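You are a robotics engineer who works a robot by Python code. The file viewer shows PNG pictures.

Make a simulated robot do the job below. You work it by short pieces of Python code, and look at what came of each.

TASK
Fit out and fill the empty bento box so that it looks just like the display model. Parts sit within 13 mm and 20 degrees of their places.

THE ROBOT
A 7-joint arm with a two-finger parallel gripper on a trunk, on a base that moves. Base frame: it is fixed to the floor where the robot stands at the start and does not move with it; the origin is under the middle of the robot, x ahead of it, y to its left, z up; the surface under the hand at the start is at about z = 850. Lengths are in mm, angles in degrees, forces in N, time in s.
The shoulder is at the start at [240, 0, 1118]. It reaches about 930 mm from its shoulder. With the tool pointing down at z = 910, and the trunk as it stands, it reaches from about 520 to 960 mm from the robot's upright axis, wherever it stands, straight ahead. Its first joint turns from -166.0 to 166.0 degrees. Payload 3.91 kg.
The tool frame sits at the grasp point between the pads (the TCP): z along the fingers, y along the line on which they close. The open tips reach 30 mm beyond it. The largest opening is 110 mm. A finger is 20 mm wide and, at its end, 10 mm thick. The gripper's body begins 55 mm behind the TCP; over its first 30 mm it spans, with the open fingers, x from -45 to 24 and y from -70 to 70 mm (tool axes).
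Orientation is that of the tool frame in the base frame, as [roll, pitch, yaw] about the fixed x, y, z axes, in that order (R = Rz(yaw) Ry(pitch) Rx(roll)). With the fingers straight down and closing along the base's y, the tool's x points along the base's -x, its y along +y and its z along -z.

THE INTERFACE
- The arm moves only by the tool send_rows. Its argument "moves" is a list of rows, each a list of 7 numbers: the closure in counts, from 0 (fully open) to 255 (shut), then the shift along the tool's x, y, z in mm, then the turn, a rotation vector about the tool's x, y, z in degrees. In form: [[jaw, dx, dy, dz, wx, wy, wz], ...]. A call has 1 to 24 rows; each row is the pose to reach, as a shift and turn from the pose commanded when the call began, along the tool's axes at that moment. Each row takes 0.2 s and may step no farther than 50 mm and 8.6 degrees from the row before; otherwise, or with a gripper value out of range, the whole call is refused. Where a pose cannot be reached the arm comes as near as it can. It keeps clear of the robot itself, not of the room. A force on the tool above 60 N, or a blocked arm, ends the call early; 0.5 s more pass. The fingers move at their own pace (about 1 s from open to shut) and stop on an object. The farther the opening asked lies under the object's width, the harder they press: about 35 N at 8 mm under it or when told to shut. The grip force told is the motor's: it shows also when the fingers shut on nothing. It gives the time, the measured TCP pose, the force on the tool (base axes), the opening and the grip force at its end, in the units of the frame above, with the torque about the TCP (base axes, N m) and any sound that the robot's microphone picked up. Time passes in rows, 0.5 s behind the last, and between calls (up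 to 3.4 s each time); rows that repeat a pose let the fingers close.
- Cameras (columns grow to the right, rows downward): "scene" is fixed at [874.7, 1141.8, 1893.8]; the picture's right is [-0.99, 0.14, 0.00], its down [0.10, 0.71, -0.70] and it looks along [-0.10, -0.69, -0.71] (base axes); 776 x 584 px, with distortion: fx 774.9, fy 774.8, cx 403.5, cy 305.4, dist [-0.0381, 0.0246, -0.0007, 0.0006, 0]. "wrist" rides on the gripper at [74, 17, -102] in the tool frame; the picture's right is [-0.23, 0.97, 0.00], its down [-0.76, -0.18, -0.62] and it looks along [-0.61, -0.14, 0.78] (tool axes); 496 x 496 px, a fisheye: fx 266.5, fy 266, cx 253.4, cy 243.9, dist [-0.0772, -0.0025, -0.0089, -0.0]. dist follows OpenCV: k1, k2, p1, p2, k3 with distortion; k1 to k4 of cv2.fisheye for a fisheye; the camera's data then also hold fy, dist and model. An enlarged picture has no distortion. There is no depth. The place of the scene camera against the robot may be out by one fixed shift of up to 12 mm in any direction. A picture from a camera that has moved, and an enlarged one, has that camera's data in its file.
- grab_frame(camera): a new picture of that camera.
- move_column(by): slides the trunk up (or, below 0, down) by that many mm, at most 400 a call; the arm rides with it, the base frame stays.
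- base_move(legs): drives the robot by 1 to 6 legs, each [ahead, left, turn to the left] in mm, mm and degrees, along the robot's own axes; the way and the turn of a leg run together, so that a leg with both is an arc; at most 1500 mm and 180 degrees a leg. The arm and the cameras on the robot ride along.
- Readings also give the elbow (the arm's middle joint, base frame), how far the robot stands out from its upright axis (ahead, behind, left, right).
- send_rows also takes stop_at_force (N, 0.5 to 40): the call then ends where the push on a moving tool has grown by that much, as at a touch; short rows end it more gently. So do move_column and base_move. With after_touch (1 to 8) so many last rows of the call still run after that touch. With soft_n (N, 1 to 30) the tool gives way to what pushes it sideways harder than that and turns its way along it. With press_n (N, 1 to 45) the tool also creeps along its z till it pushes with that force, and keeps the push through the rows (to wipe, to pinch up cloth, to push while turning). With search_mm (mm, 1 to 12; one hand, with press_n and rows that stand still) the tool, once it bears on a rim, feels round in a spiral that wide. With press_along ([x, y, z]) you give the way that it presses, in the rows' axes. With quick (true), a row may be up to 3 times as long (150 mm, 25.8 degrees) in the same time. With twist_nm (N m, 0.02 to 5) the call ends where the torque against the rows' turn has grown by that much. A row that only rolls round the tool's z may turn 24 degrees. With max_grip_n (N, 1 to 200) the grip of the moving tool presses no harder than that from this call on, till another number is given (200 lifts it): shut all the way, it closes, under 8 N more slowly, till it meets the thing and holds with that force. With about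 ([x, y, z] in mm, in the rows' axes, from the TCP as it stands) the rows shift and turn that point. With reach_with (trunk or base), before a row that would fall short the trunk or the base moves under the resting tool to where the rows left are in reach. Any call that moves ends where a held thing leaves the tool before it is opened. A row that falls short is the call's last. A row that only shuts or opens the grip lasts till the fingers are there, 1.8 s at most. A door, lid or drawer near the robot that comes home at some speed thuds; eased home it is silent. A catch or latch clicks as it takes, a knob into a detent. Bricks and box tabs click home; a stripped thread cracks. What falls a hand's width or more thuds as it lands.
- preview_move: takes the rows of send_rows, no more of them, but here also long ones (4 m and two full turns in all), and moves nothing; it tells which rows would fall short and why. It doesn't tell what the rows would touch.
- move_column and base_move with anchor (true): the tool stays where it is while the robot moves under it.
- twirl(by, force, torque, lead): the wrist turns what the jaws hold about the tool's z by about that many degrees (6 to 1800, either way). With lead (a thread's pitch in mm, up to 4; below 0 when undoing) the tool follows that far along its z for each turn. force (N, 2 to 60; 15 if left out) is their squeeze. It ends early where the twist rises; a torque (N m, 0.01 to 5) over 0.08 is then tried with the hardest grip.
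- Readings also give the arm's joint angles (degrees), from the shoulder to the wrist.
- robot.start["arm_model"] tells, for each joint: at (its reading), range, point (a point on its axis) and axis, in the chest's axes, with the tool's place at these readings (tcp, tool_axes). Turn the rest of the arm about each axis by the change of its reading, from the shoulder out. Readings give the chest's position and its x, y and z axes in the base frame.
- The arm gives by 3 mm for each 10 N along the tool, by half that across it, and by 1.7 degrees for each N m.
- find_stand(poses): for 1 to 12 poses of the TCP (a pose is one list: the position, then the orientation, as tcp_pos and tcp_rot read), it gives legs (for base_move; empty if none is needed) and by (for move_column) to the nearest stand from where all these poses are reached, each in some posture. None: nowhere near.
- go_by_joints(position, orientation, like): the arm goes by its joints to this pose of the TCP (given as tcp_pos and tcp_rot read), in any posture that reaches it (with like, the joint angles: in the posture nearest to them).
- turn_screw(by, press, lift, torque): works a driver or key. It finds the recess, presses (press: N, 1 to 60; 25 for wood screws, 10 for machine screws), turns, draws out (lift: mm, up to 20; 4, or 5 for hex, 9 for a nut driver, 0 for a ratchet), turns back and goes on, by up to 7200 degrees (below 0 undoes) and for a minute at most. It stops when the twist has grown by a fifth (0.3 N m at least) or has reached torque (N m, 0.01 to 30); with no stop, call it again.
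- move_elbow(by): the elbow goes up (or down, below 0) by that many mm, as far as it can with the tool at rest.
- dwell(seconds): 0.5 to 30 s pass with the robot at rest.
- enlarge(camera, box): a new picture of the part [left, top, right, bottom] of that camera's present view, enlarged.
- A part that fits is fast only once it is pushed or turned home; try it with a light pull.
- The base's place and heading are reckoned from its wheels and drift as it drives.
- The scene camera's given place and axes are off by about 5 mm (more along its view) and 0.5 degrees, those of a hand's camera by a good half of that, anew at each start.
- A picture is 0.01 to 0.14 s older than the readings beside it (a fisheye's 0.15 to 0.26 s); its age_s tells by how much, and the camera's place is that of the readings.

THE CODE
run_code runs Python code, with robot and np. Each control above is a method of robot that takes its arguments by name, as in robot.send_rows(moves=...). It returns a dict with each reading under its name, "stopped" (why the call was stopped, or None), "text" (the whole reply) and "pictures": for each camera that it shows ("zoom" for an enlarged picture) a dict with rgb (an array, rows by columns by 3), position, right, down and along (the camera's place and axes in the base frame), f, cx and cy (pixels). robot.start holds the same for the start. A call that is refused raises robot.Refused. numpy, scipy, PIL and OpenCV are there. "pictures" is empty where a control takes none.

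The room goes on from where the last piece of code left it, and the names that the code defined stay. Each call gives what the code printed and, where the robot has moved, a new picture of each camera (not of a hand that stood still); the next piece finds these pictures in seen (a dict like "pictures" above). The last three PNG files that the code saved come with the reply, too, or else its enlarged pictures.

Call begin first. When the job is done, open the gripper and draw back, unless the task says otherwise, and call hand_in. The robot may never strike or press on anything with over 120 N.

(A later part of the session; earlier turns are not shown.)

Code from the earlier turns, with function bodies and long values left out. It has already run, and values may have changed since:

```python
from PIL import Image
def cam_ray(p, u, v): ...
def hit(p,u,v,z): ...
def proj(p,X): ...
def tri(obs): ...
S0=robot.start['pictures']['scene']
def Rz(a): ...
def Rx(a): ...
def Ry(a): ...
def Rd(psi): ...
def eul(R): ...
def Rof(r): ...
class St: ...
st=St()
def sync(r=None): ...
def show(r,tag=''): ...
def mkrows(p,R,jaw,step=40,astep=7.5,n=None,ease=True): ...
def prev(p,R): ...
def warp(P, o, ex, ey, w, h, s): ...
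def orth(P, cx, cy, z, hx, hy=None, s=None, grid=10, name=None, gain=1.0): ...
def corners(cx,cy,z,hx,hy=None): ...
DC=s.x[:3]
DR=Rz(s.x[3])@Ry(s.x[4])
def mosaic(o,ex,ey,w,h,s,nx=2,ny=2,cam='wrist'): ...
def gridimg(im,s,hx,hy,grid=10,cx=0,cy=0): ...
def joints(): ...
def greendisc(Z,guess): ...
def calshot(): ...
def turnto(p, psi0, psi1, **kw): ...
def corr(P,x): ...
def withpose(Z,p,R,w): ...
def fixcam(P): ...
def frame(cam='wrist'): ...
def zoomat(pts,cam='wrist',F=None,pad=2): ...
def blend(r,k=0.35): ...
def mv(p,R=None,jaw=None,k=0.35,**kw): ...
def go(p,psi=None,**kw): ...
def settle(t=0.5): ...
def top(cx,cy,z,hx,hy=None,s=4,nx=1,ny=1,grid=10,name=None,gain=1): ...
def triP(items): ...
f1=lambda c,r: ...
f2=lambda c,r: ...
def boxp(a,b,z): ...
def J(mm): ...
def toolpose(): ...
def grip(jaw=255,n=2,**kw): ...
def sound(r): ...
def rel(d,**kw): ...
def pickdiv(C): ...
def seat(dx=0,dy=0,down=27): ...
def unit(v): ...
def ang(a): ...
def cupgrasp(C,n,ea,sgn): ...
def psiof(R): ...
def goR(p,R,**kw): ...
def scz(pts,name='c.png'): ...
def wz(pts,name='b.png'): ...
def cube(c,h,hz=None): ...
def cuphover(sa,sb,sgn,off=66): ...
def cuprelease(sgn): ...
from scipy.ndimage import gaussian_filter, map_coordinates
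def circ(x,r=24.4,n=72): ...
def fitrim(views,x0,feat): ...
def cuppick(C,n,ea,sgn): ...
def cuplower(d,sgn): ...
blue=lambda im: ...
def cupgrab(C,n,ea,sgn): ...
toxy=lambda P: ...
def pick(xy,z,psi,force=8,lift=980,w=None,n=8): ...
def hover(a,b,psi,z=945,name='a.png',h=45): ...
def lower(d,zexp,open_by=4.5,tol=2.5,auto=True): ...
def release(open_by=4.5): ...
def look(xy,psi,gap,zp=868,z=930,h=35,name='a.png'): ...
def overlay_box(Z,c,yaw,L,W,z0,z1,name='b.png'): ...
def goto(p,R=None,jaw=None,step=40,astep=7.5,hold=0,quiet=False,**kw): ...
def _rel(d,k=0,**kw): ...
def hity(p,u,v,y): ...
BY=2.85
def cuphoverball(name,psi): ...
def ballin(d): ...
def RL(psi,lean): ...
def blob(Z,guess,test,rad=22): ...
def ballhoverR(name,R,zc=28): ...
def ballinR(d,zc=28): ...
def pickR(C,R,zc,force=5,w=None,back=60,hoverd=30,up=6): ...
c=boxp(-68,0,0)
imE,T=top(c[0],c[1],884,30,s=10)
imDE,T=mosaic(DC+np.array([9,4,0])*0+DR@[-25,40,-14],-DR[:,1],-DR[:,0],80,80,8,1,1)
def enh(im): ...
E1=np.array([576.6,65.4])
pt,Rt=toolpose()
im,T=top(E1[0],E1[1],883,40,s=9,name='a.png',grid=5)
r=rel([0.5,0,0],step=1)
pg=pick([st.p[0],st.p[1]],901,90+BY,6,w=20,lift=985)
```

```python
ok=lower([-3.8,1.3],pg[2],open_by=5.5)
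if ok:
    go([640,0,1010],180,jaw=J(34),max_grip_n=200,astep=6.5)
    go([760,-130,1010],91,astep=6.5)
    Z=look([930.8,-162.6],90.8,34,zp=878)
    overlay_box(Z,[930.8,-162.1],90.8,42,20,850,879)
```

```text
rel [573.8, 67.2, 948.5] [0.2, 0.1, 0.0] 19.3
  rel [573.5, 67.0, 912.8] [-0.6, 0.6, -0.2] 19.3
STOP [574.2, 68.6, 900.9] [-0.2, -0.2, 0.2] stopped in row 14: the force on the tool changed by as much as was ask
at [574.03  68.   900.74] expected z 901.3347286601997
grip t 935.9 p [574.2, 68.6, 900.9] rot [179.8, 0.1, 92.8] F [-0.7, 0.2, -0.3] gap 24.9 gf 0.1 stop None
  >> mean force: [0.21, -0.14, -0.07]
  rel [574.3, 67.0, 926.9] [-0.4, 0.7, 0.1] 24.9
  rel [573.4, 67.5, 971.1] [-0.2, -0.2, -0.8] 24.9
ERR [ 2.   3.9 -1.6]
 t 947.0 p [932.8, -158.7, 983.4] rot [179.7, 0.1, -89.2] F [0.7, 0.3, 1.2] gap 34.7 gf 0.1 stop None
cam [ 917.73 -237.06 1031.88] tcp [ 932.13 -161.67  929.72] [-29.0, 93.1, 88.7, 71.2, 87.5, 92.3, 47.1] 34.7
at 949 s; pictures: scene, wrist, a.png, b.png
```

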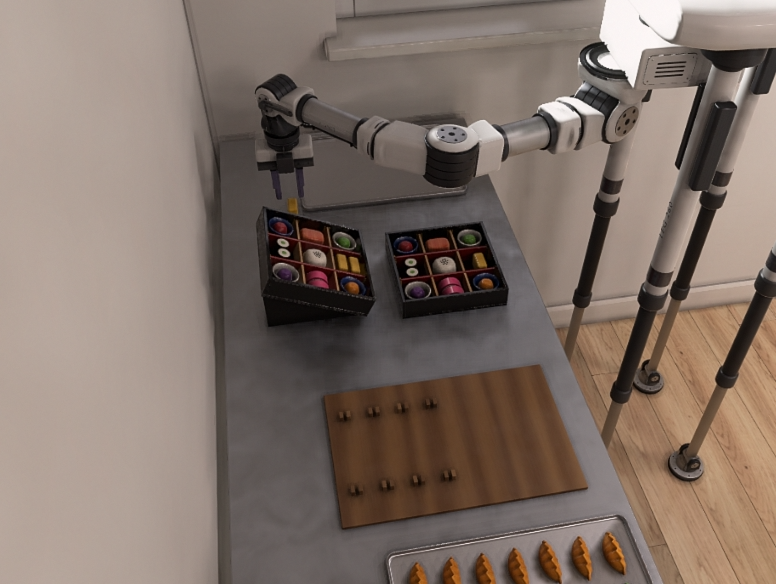

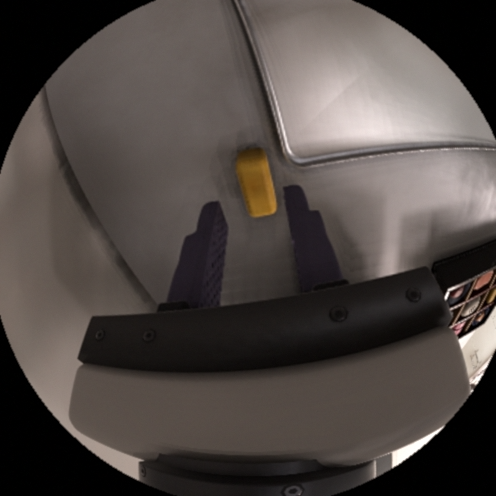

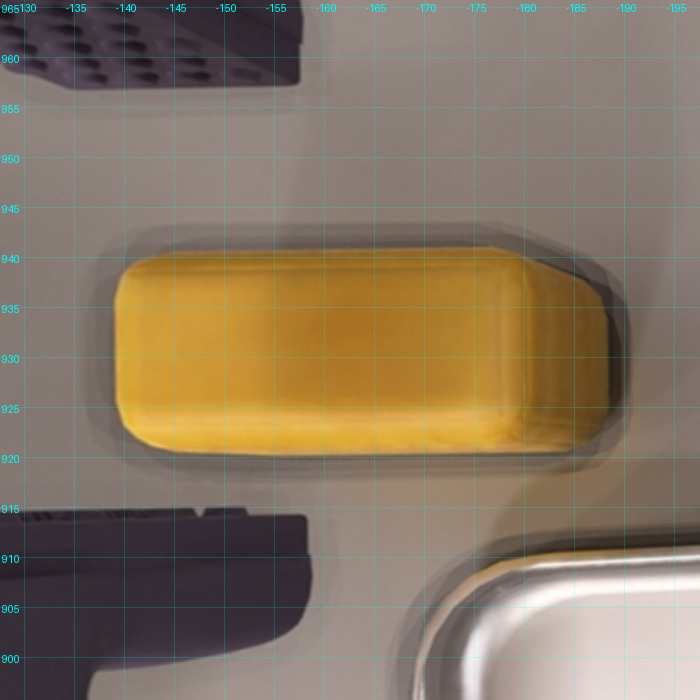

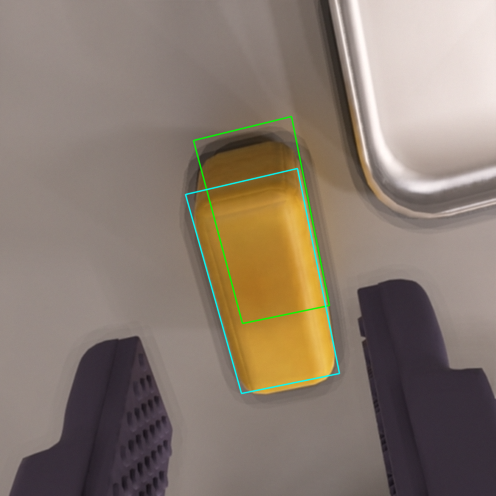

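```python
pg=pick([930.5,-161.5],900.8,90.8,7,w=20,lift=990)
go([760,-110,995],90+BY,step=30)
e=hover(-46.5,0,90+BY,z=952)
```

```text
t 950.3 p [930.8, -162.5, 899.8] rot [179.9, 0.1, -89.1] F [0.0, 0.0, 0.4] gap 34.7 gf 0.0 stop None
grip t 953.5 p [930.7, -162.4, 900.0] rot [179.9, 0.0, -89.1] F [0.5, -0.4, -0.3] gap 19.6 gf 9.5 stop None
  >> mean force: [0.1, 0.04, 0.01]
grip t 954.0 p [930.7, -162.4, 900.0] rot [179.9, 0.0, -89.1] F [0.5, -0.1, 0.3] gap 19.6 gf 9.4 stop None
grasp [ 931.43 -161.95  900.28]
  rel [929.9, -162.0, 916.6] [0.0, 0.2, -0.3] 19.6
 t 956.3 p [930.5, -162.4, 989.9] rot [179.9, 0.0, -89.1] F [-0.4, 0.3, 0.2] gap 19.6 gf 10.0 stop None
err [ 2.21  0.51 -0.72] [-96.8, 91.3, 79.7, 136.3, 81.5, 96.2, 47.5] 19.6
cam [ 584.45   -8.88 1054.98] tcp [596.55  66.78 952.72]
at 962 s; pictures: scene, wrist, a.png
```

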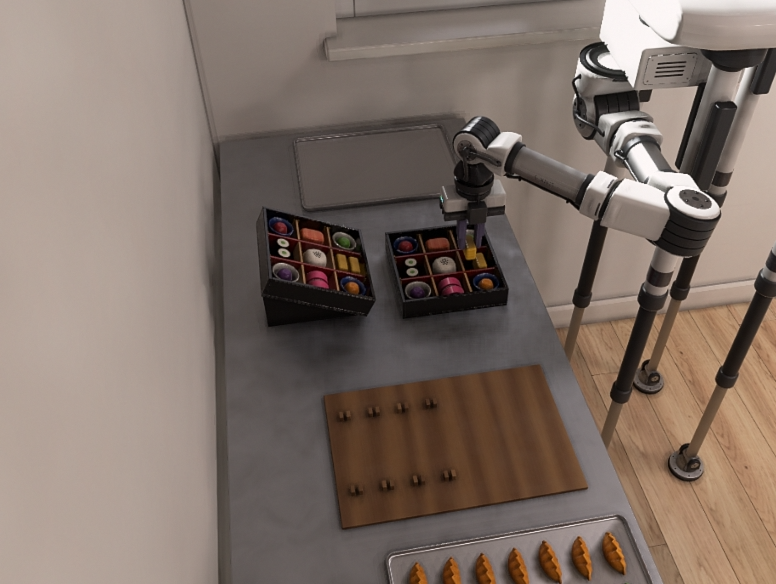

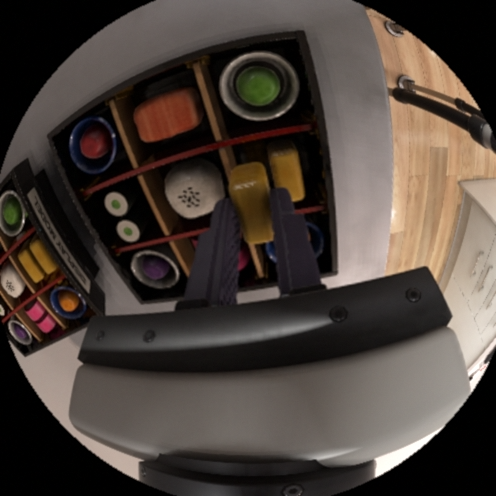

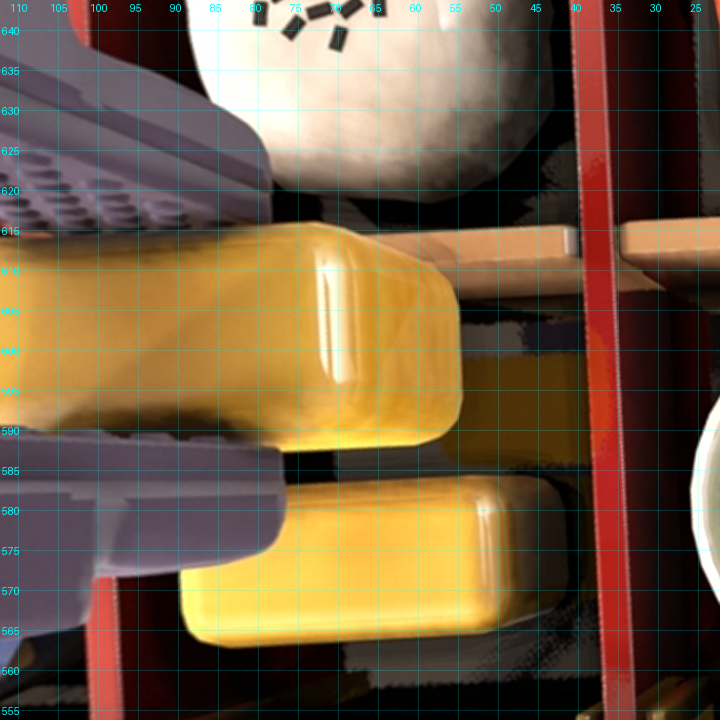

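```python
r=rel([0.2,-0.4,-26],step=4,stop_at_force=2.5)
if not r['stopped']: r=rel([0,0,-14],step=1.2,stop_at_force=2.5)
settle(); pt,Rt=toolpose(); print(pt)
assert pt[2]<919
r=rel([0,0,1.5],step=1)
xb=Rz(BY)@[1,0,0]
r=rel(-xb*9.5,step=0.7,stop_at_force=3,hold=1)
r=rel(xb*5.0,step=1.5,hold=1); settle()
c=boxp(-62,0,0); im,T=top(c[0],c[1],884,45,s=8,name='a.png',grid=5); print(T[0]['position'],toolpose()[0])
scz(cube(boxp(-62,0,885),40,25));
```

```text
rel [597.5, 66.6, 925.1] [-0.4, -0.2, -0.9] 19.6
STOP [598.7, 65.5, 915.6] [1.0, -0.1, 0.5] stopped in row 12: the force on the tool changed by as much as was ask
[598.89  64.99 915.52]
  rel [598.7, 65.2, 917.1] [0.7, 0.3, -0.2] 19.6
  rel [589.6, 66.1, 917.4] [-0.4, -0.7, -0.5] 19.6
  rel [592.6, 66.4, 916.9] [1.0, -0.3, -0.1] 19.6
[ 580.45   -9.23 1018.78] [592.58  66.5  916.58]
at 972 s; pictures: scene, wrist, a.png, c.png
```

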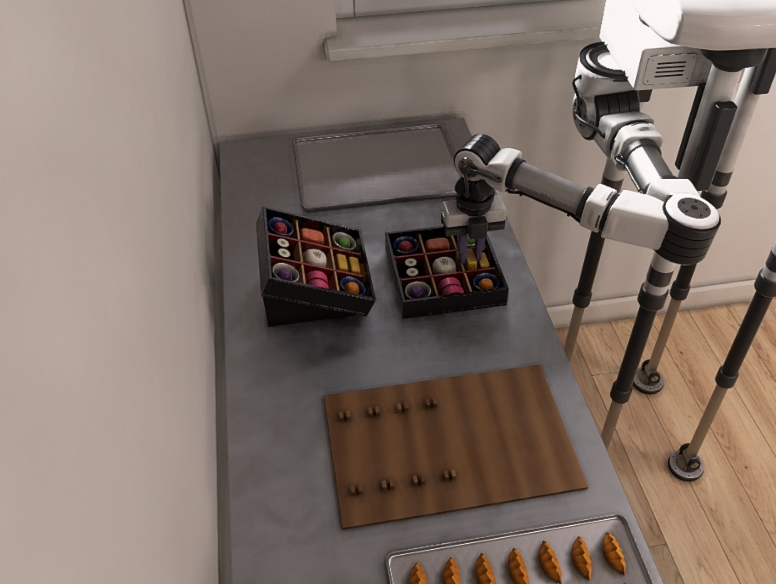

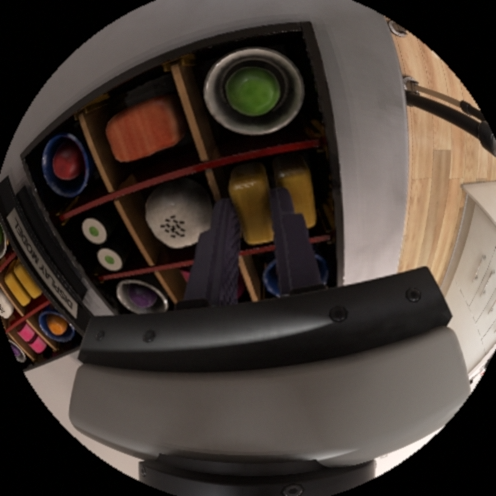

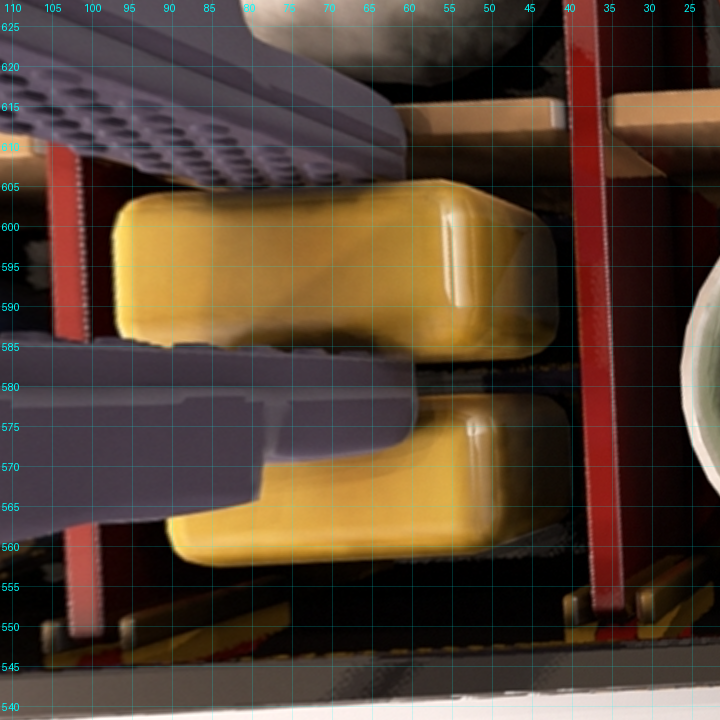

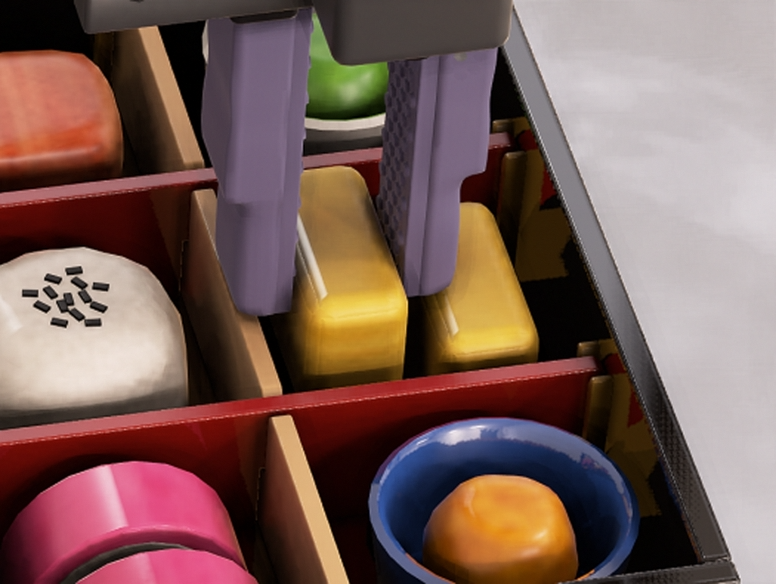

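```python
r=rel([0,0,0.4],step=1,hold=1)
r=grip(J(25.5),4); sound(r)
r=rel([0,0,30],step=10); r=rel([0,0,40],step=20)
go([700,55,1075],20,jaw=0,max_grip_n=200); settle(); settle()
Rb=Rz(BY); imM,TM=mosaic(boxp(110,110,886),-Rb[:,1],-Rb[:,0],220,220,4); print(TM[0]['position'])
gridimg(imM,4,110,110).save('a.png')
```

```text
rel [592.5, 66.3, 916.8] [0.3, 0.1, -0.9] 19.6
grip t 974.0 p [592.5, 66.3, 916.8] rot [179.9, 0.1, -87.5] F [0.0, 0.1, -0.3] gap 25.4 gf 0.2 stop None
  >> mean force: [-0.13, -0.05, -0.12]
  rel [592.9, 67.0, 946.2] [-0.2, -0.3, -0.4] 25.4
  rel [592.1, 64.8, 989.1] [-0.2, -0.2, 0.7] 25.4
[ 623.44   44.4  1176.99]
at 980 s; pictures: scene, wrist, a.png
```

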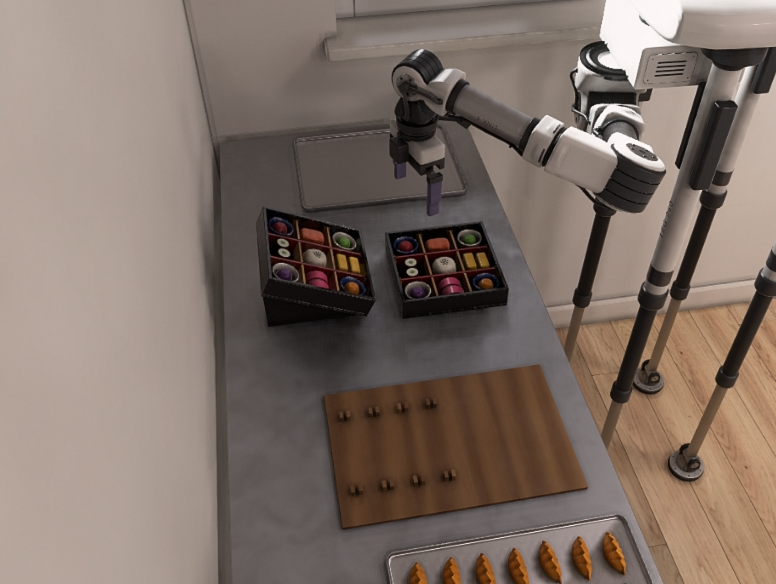

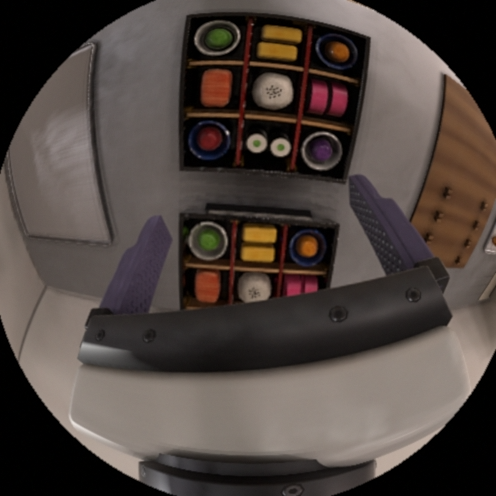

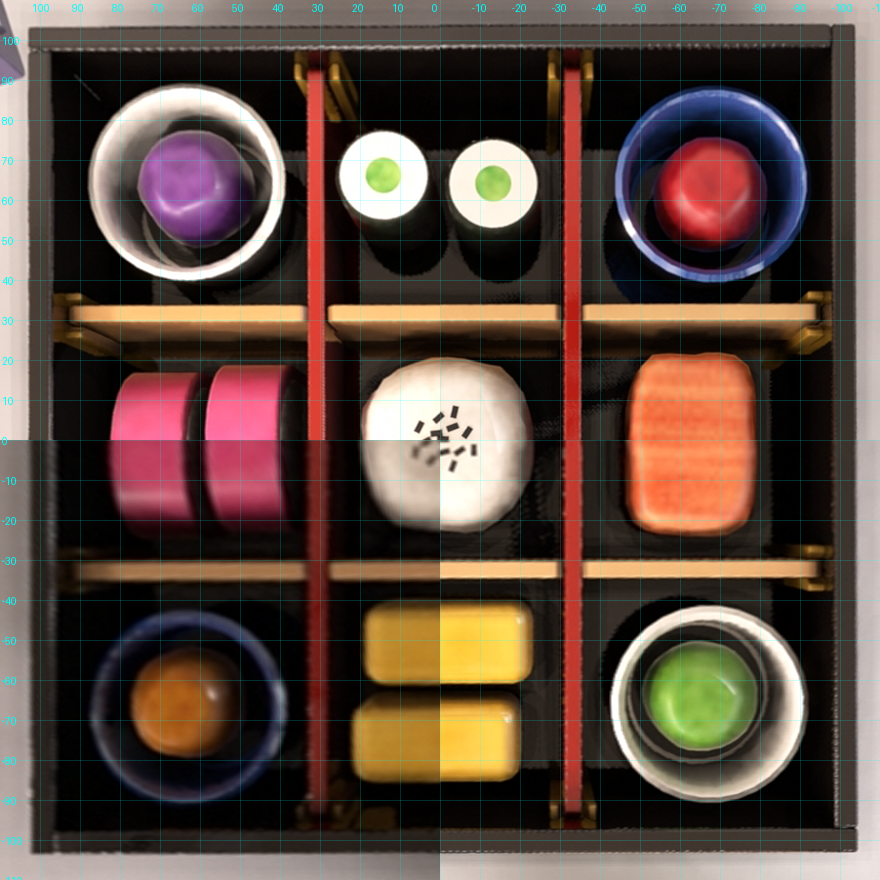

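```python
go([640,-200,1130],0); r=settle(2); show(r)
Za=robot.enlarge(camera="scene",box=[378,212,518,322])['pictures']['zoom']; Image.fromarray(Za['rgb']).save('a.png')
Zb=robot.enlarge(camera="scene",box=[245,195,385,335])['pictures']['zoom']; Image.fromarray(Zb['rgb']).save('b.png')
S1=robot.grab_frame(camera='scene')['pictures']['scene']
d=np.abs(S1['rgb'].astype(float)-S0['rgb'].astype(float)).mean(2)
Image.fromarray(np.clip(d*4,0,255).astype(np.uint8)).save('c.png')
```

```text
t 983.4 p [639.0, -198.1, 1131.7] rot [180.0, 0.3, -179.7] F [-0.1, -0.5, -0.7] gap 109.6 gf 0.1 stop None
at 983 s; pictures: scene, wrist, a.png, b.png, c.png
```

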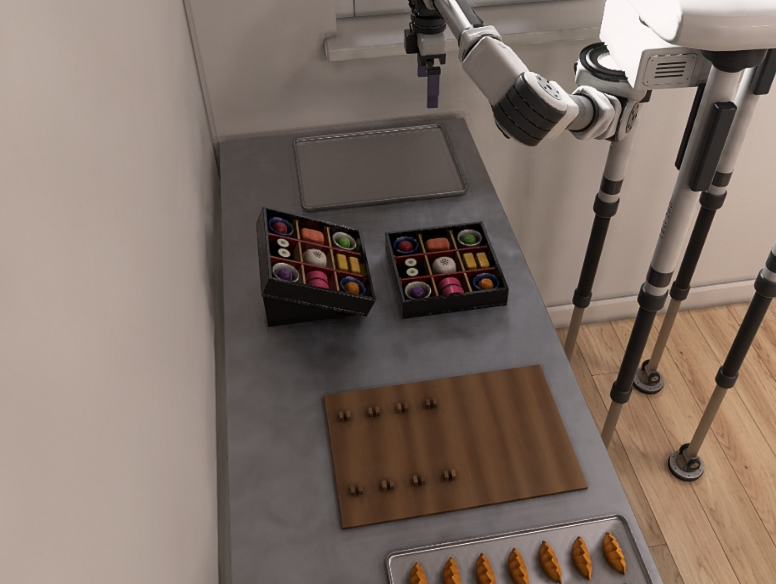

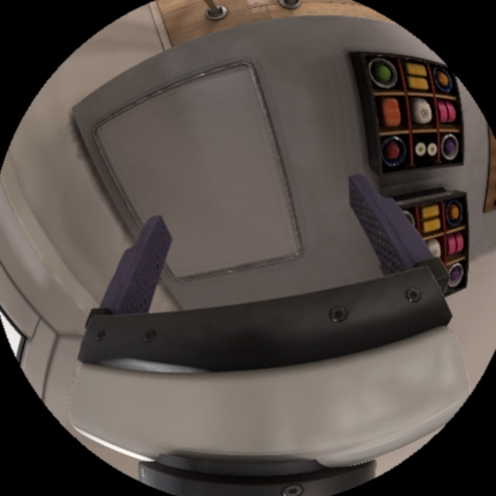

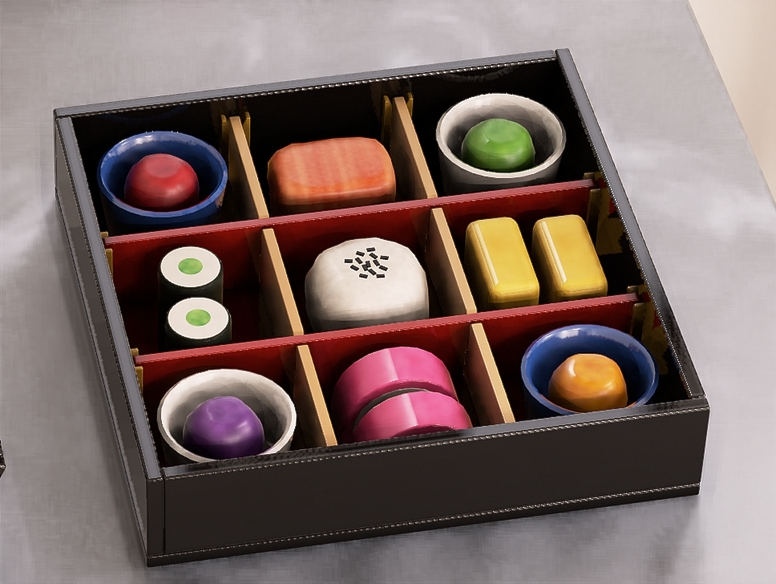

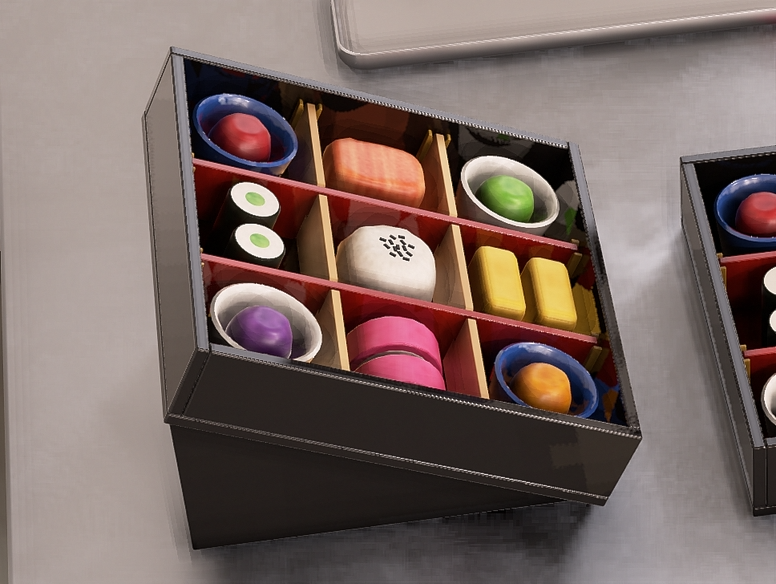

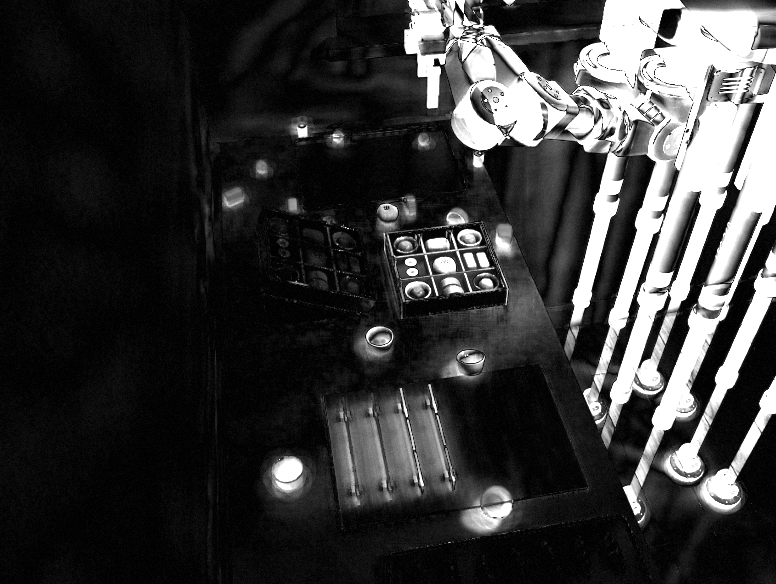

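Request:
hand_in()

```text
Handed in.
```

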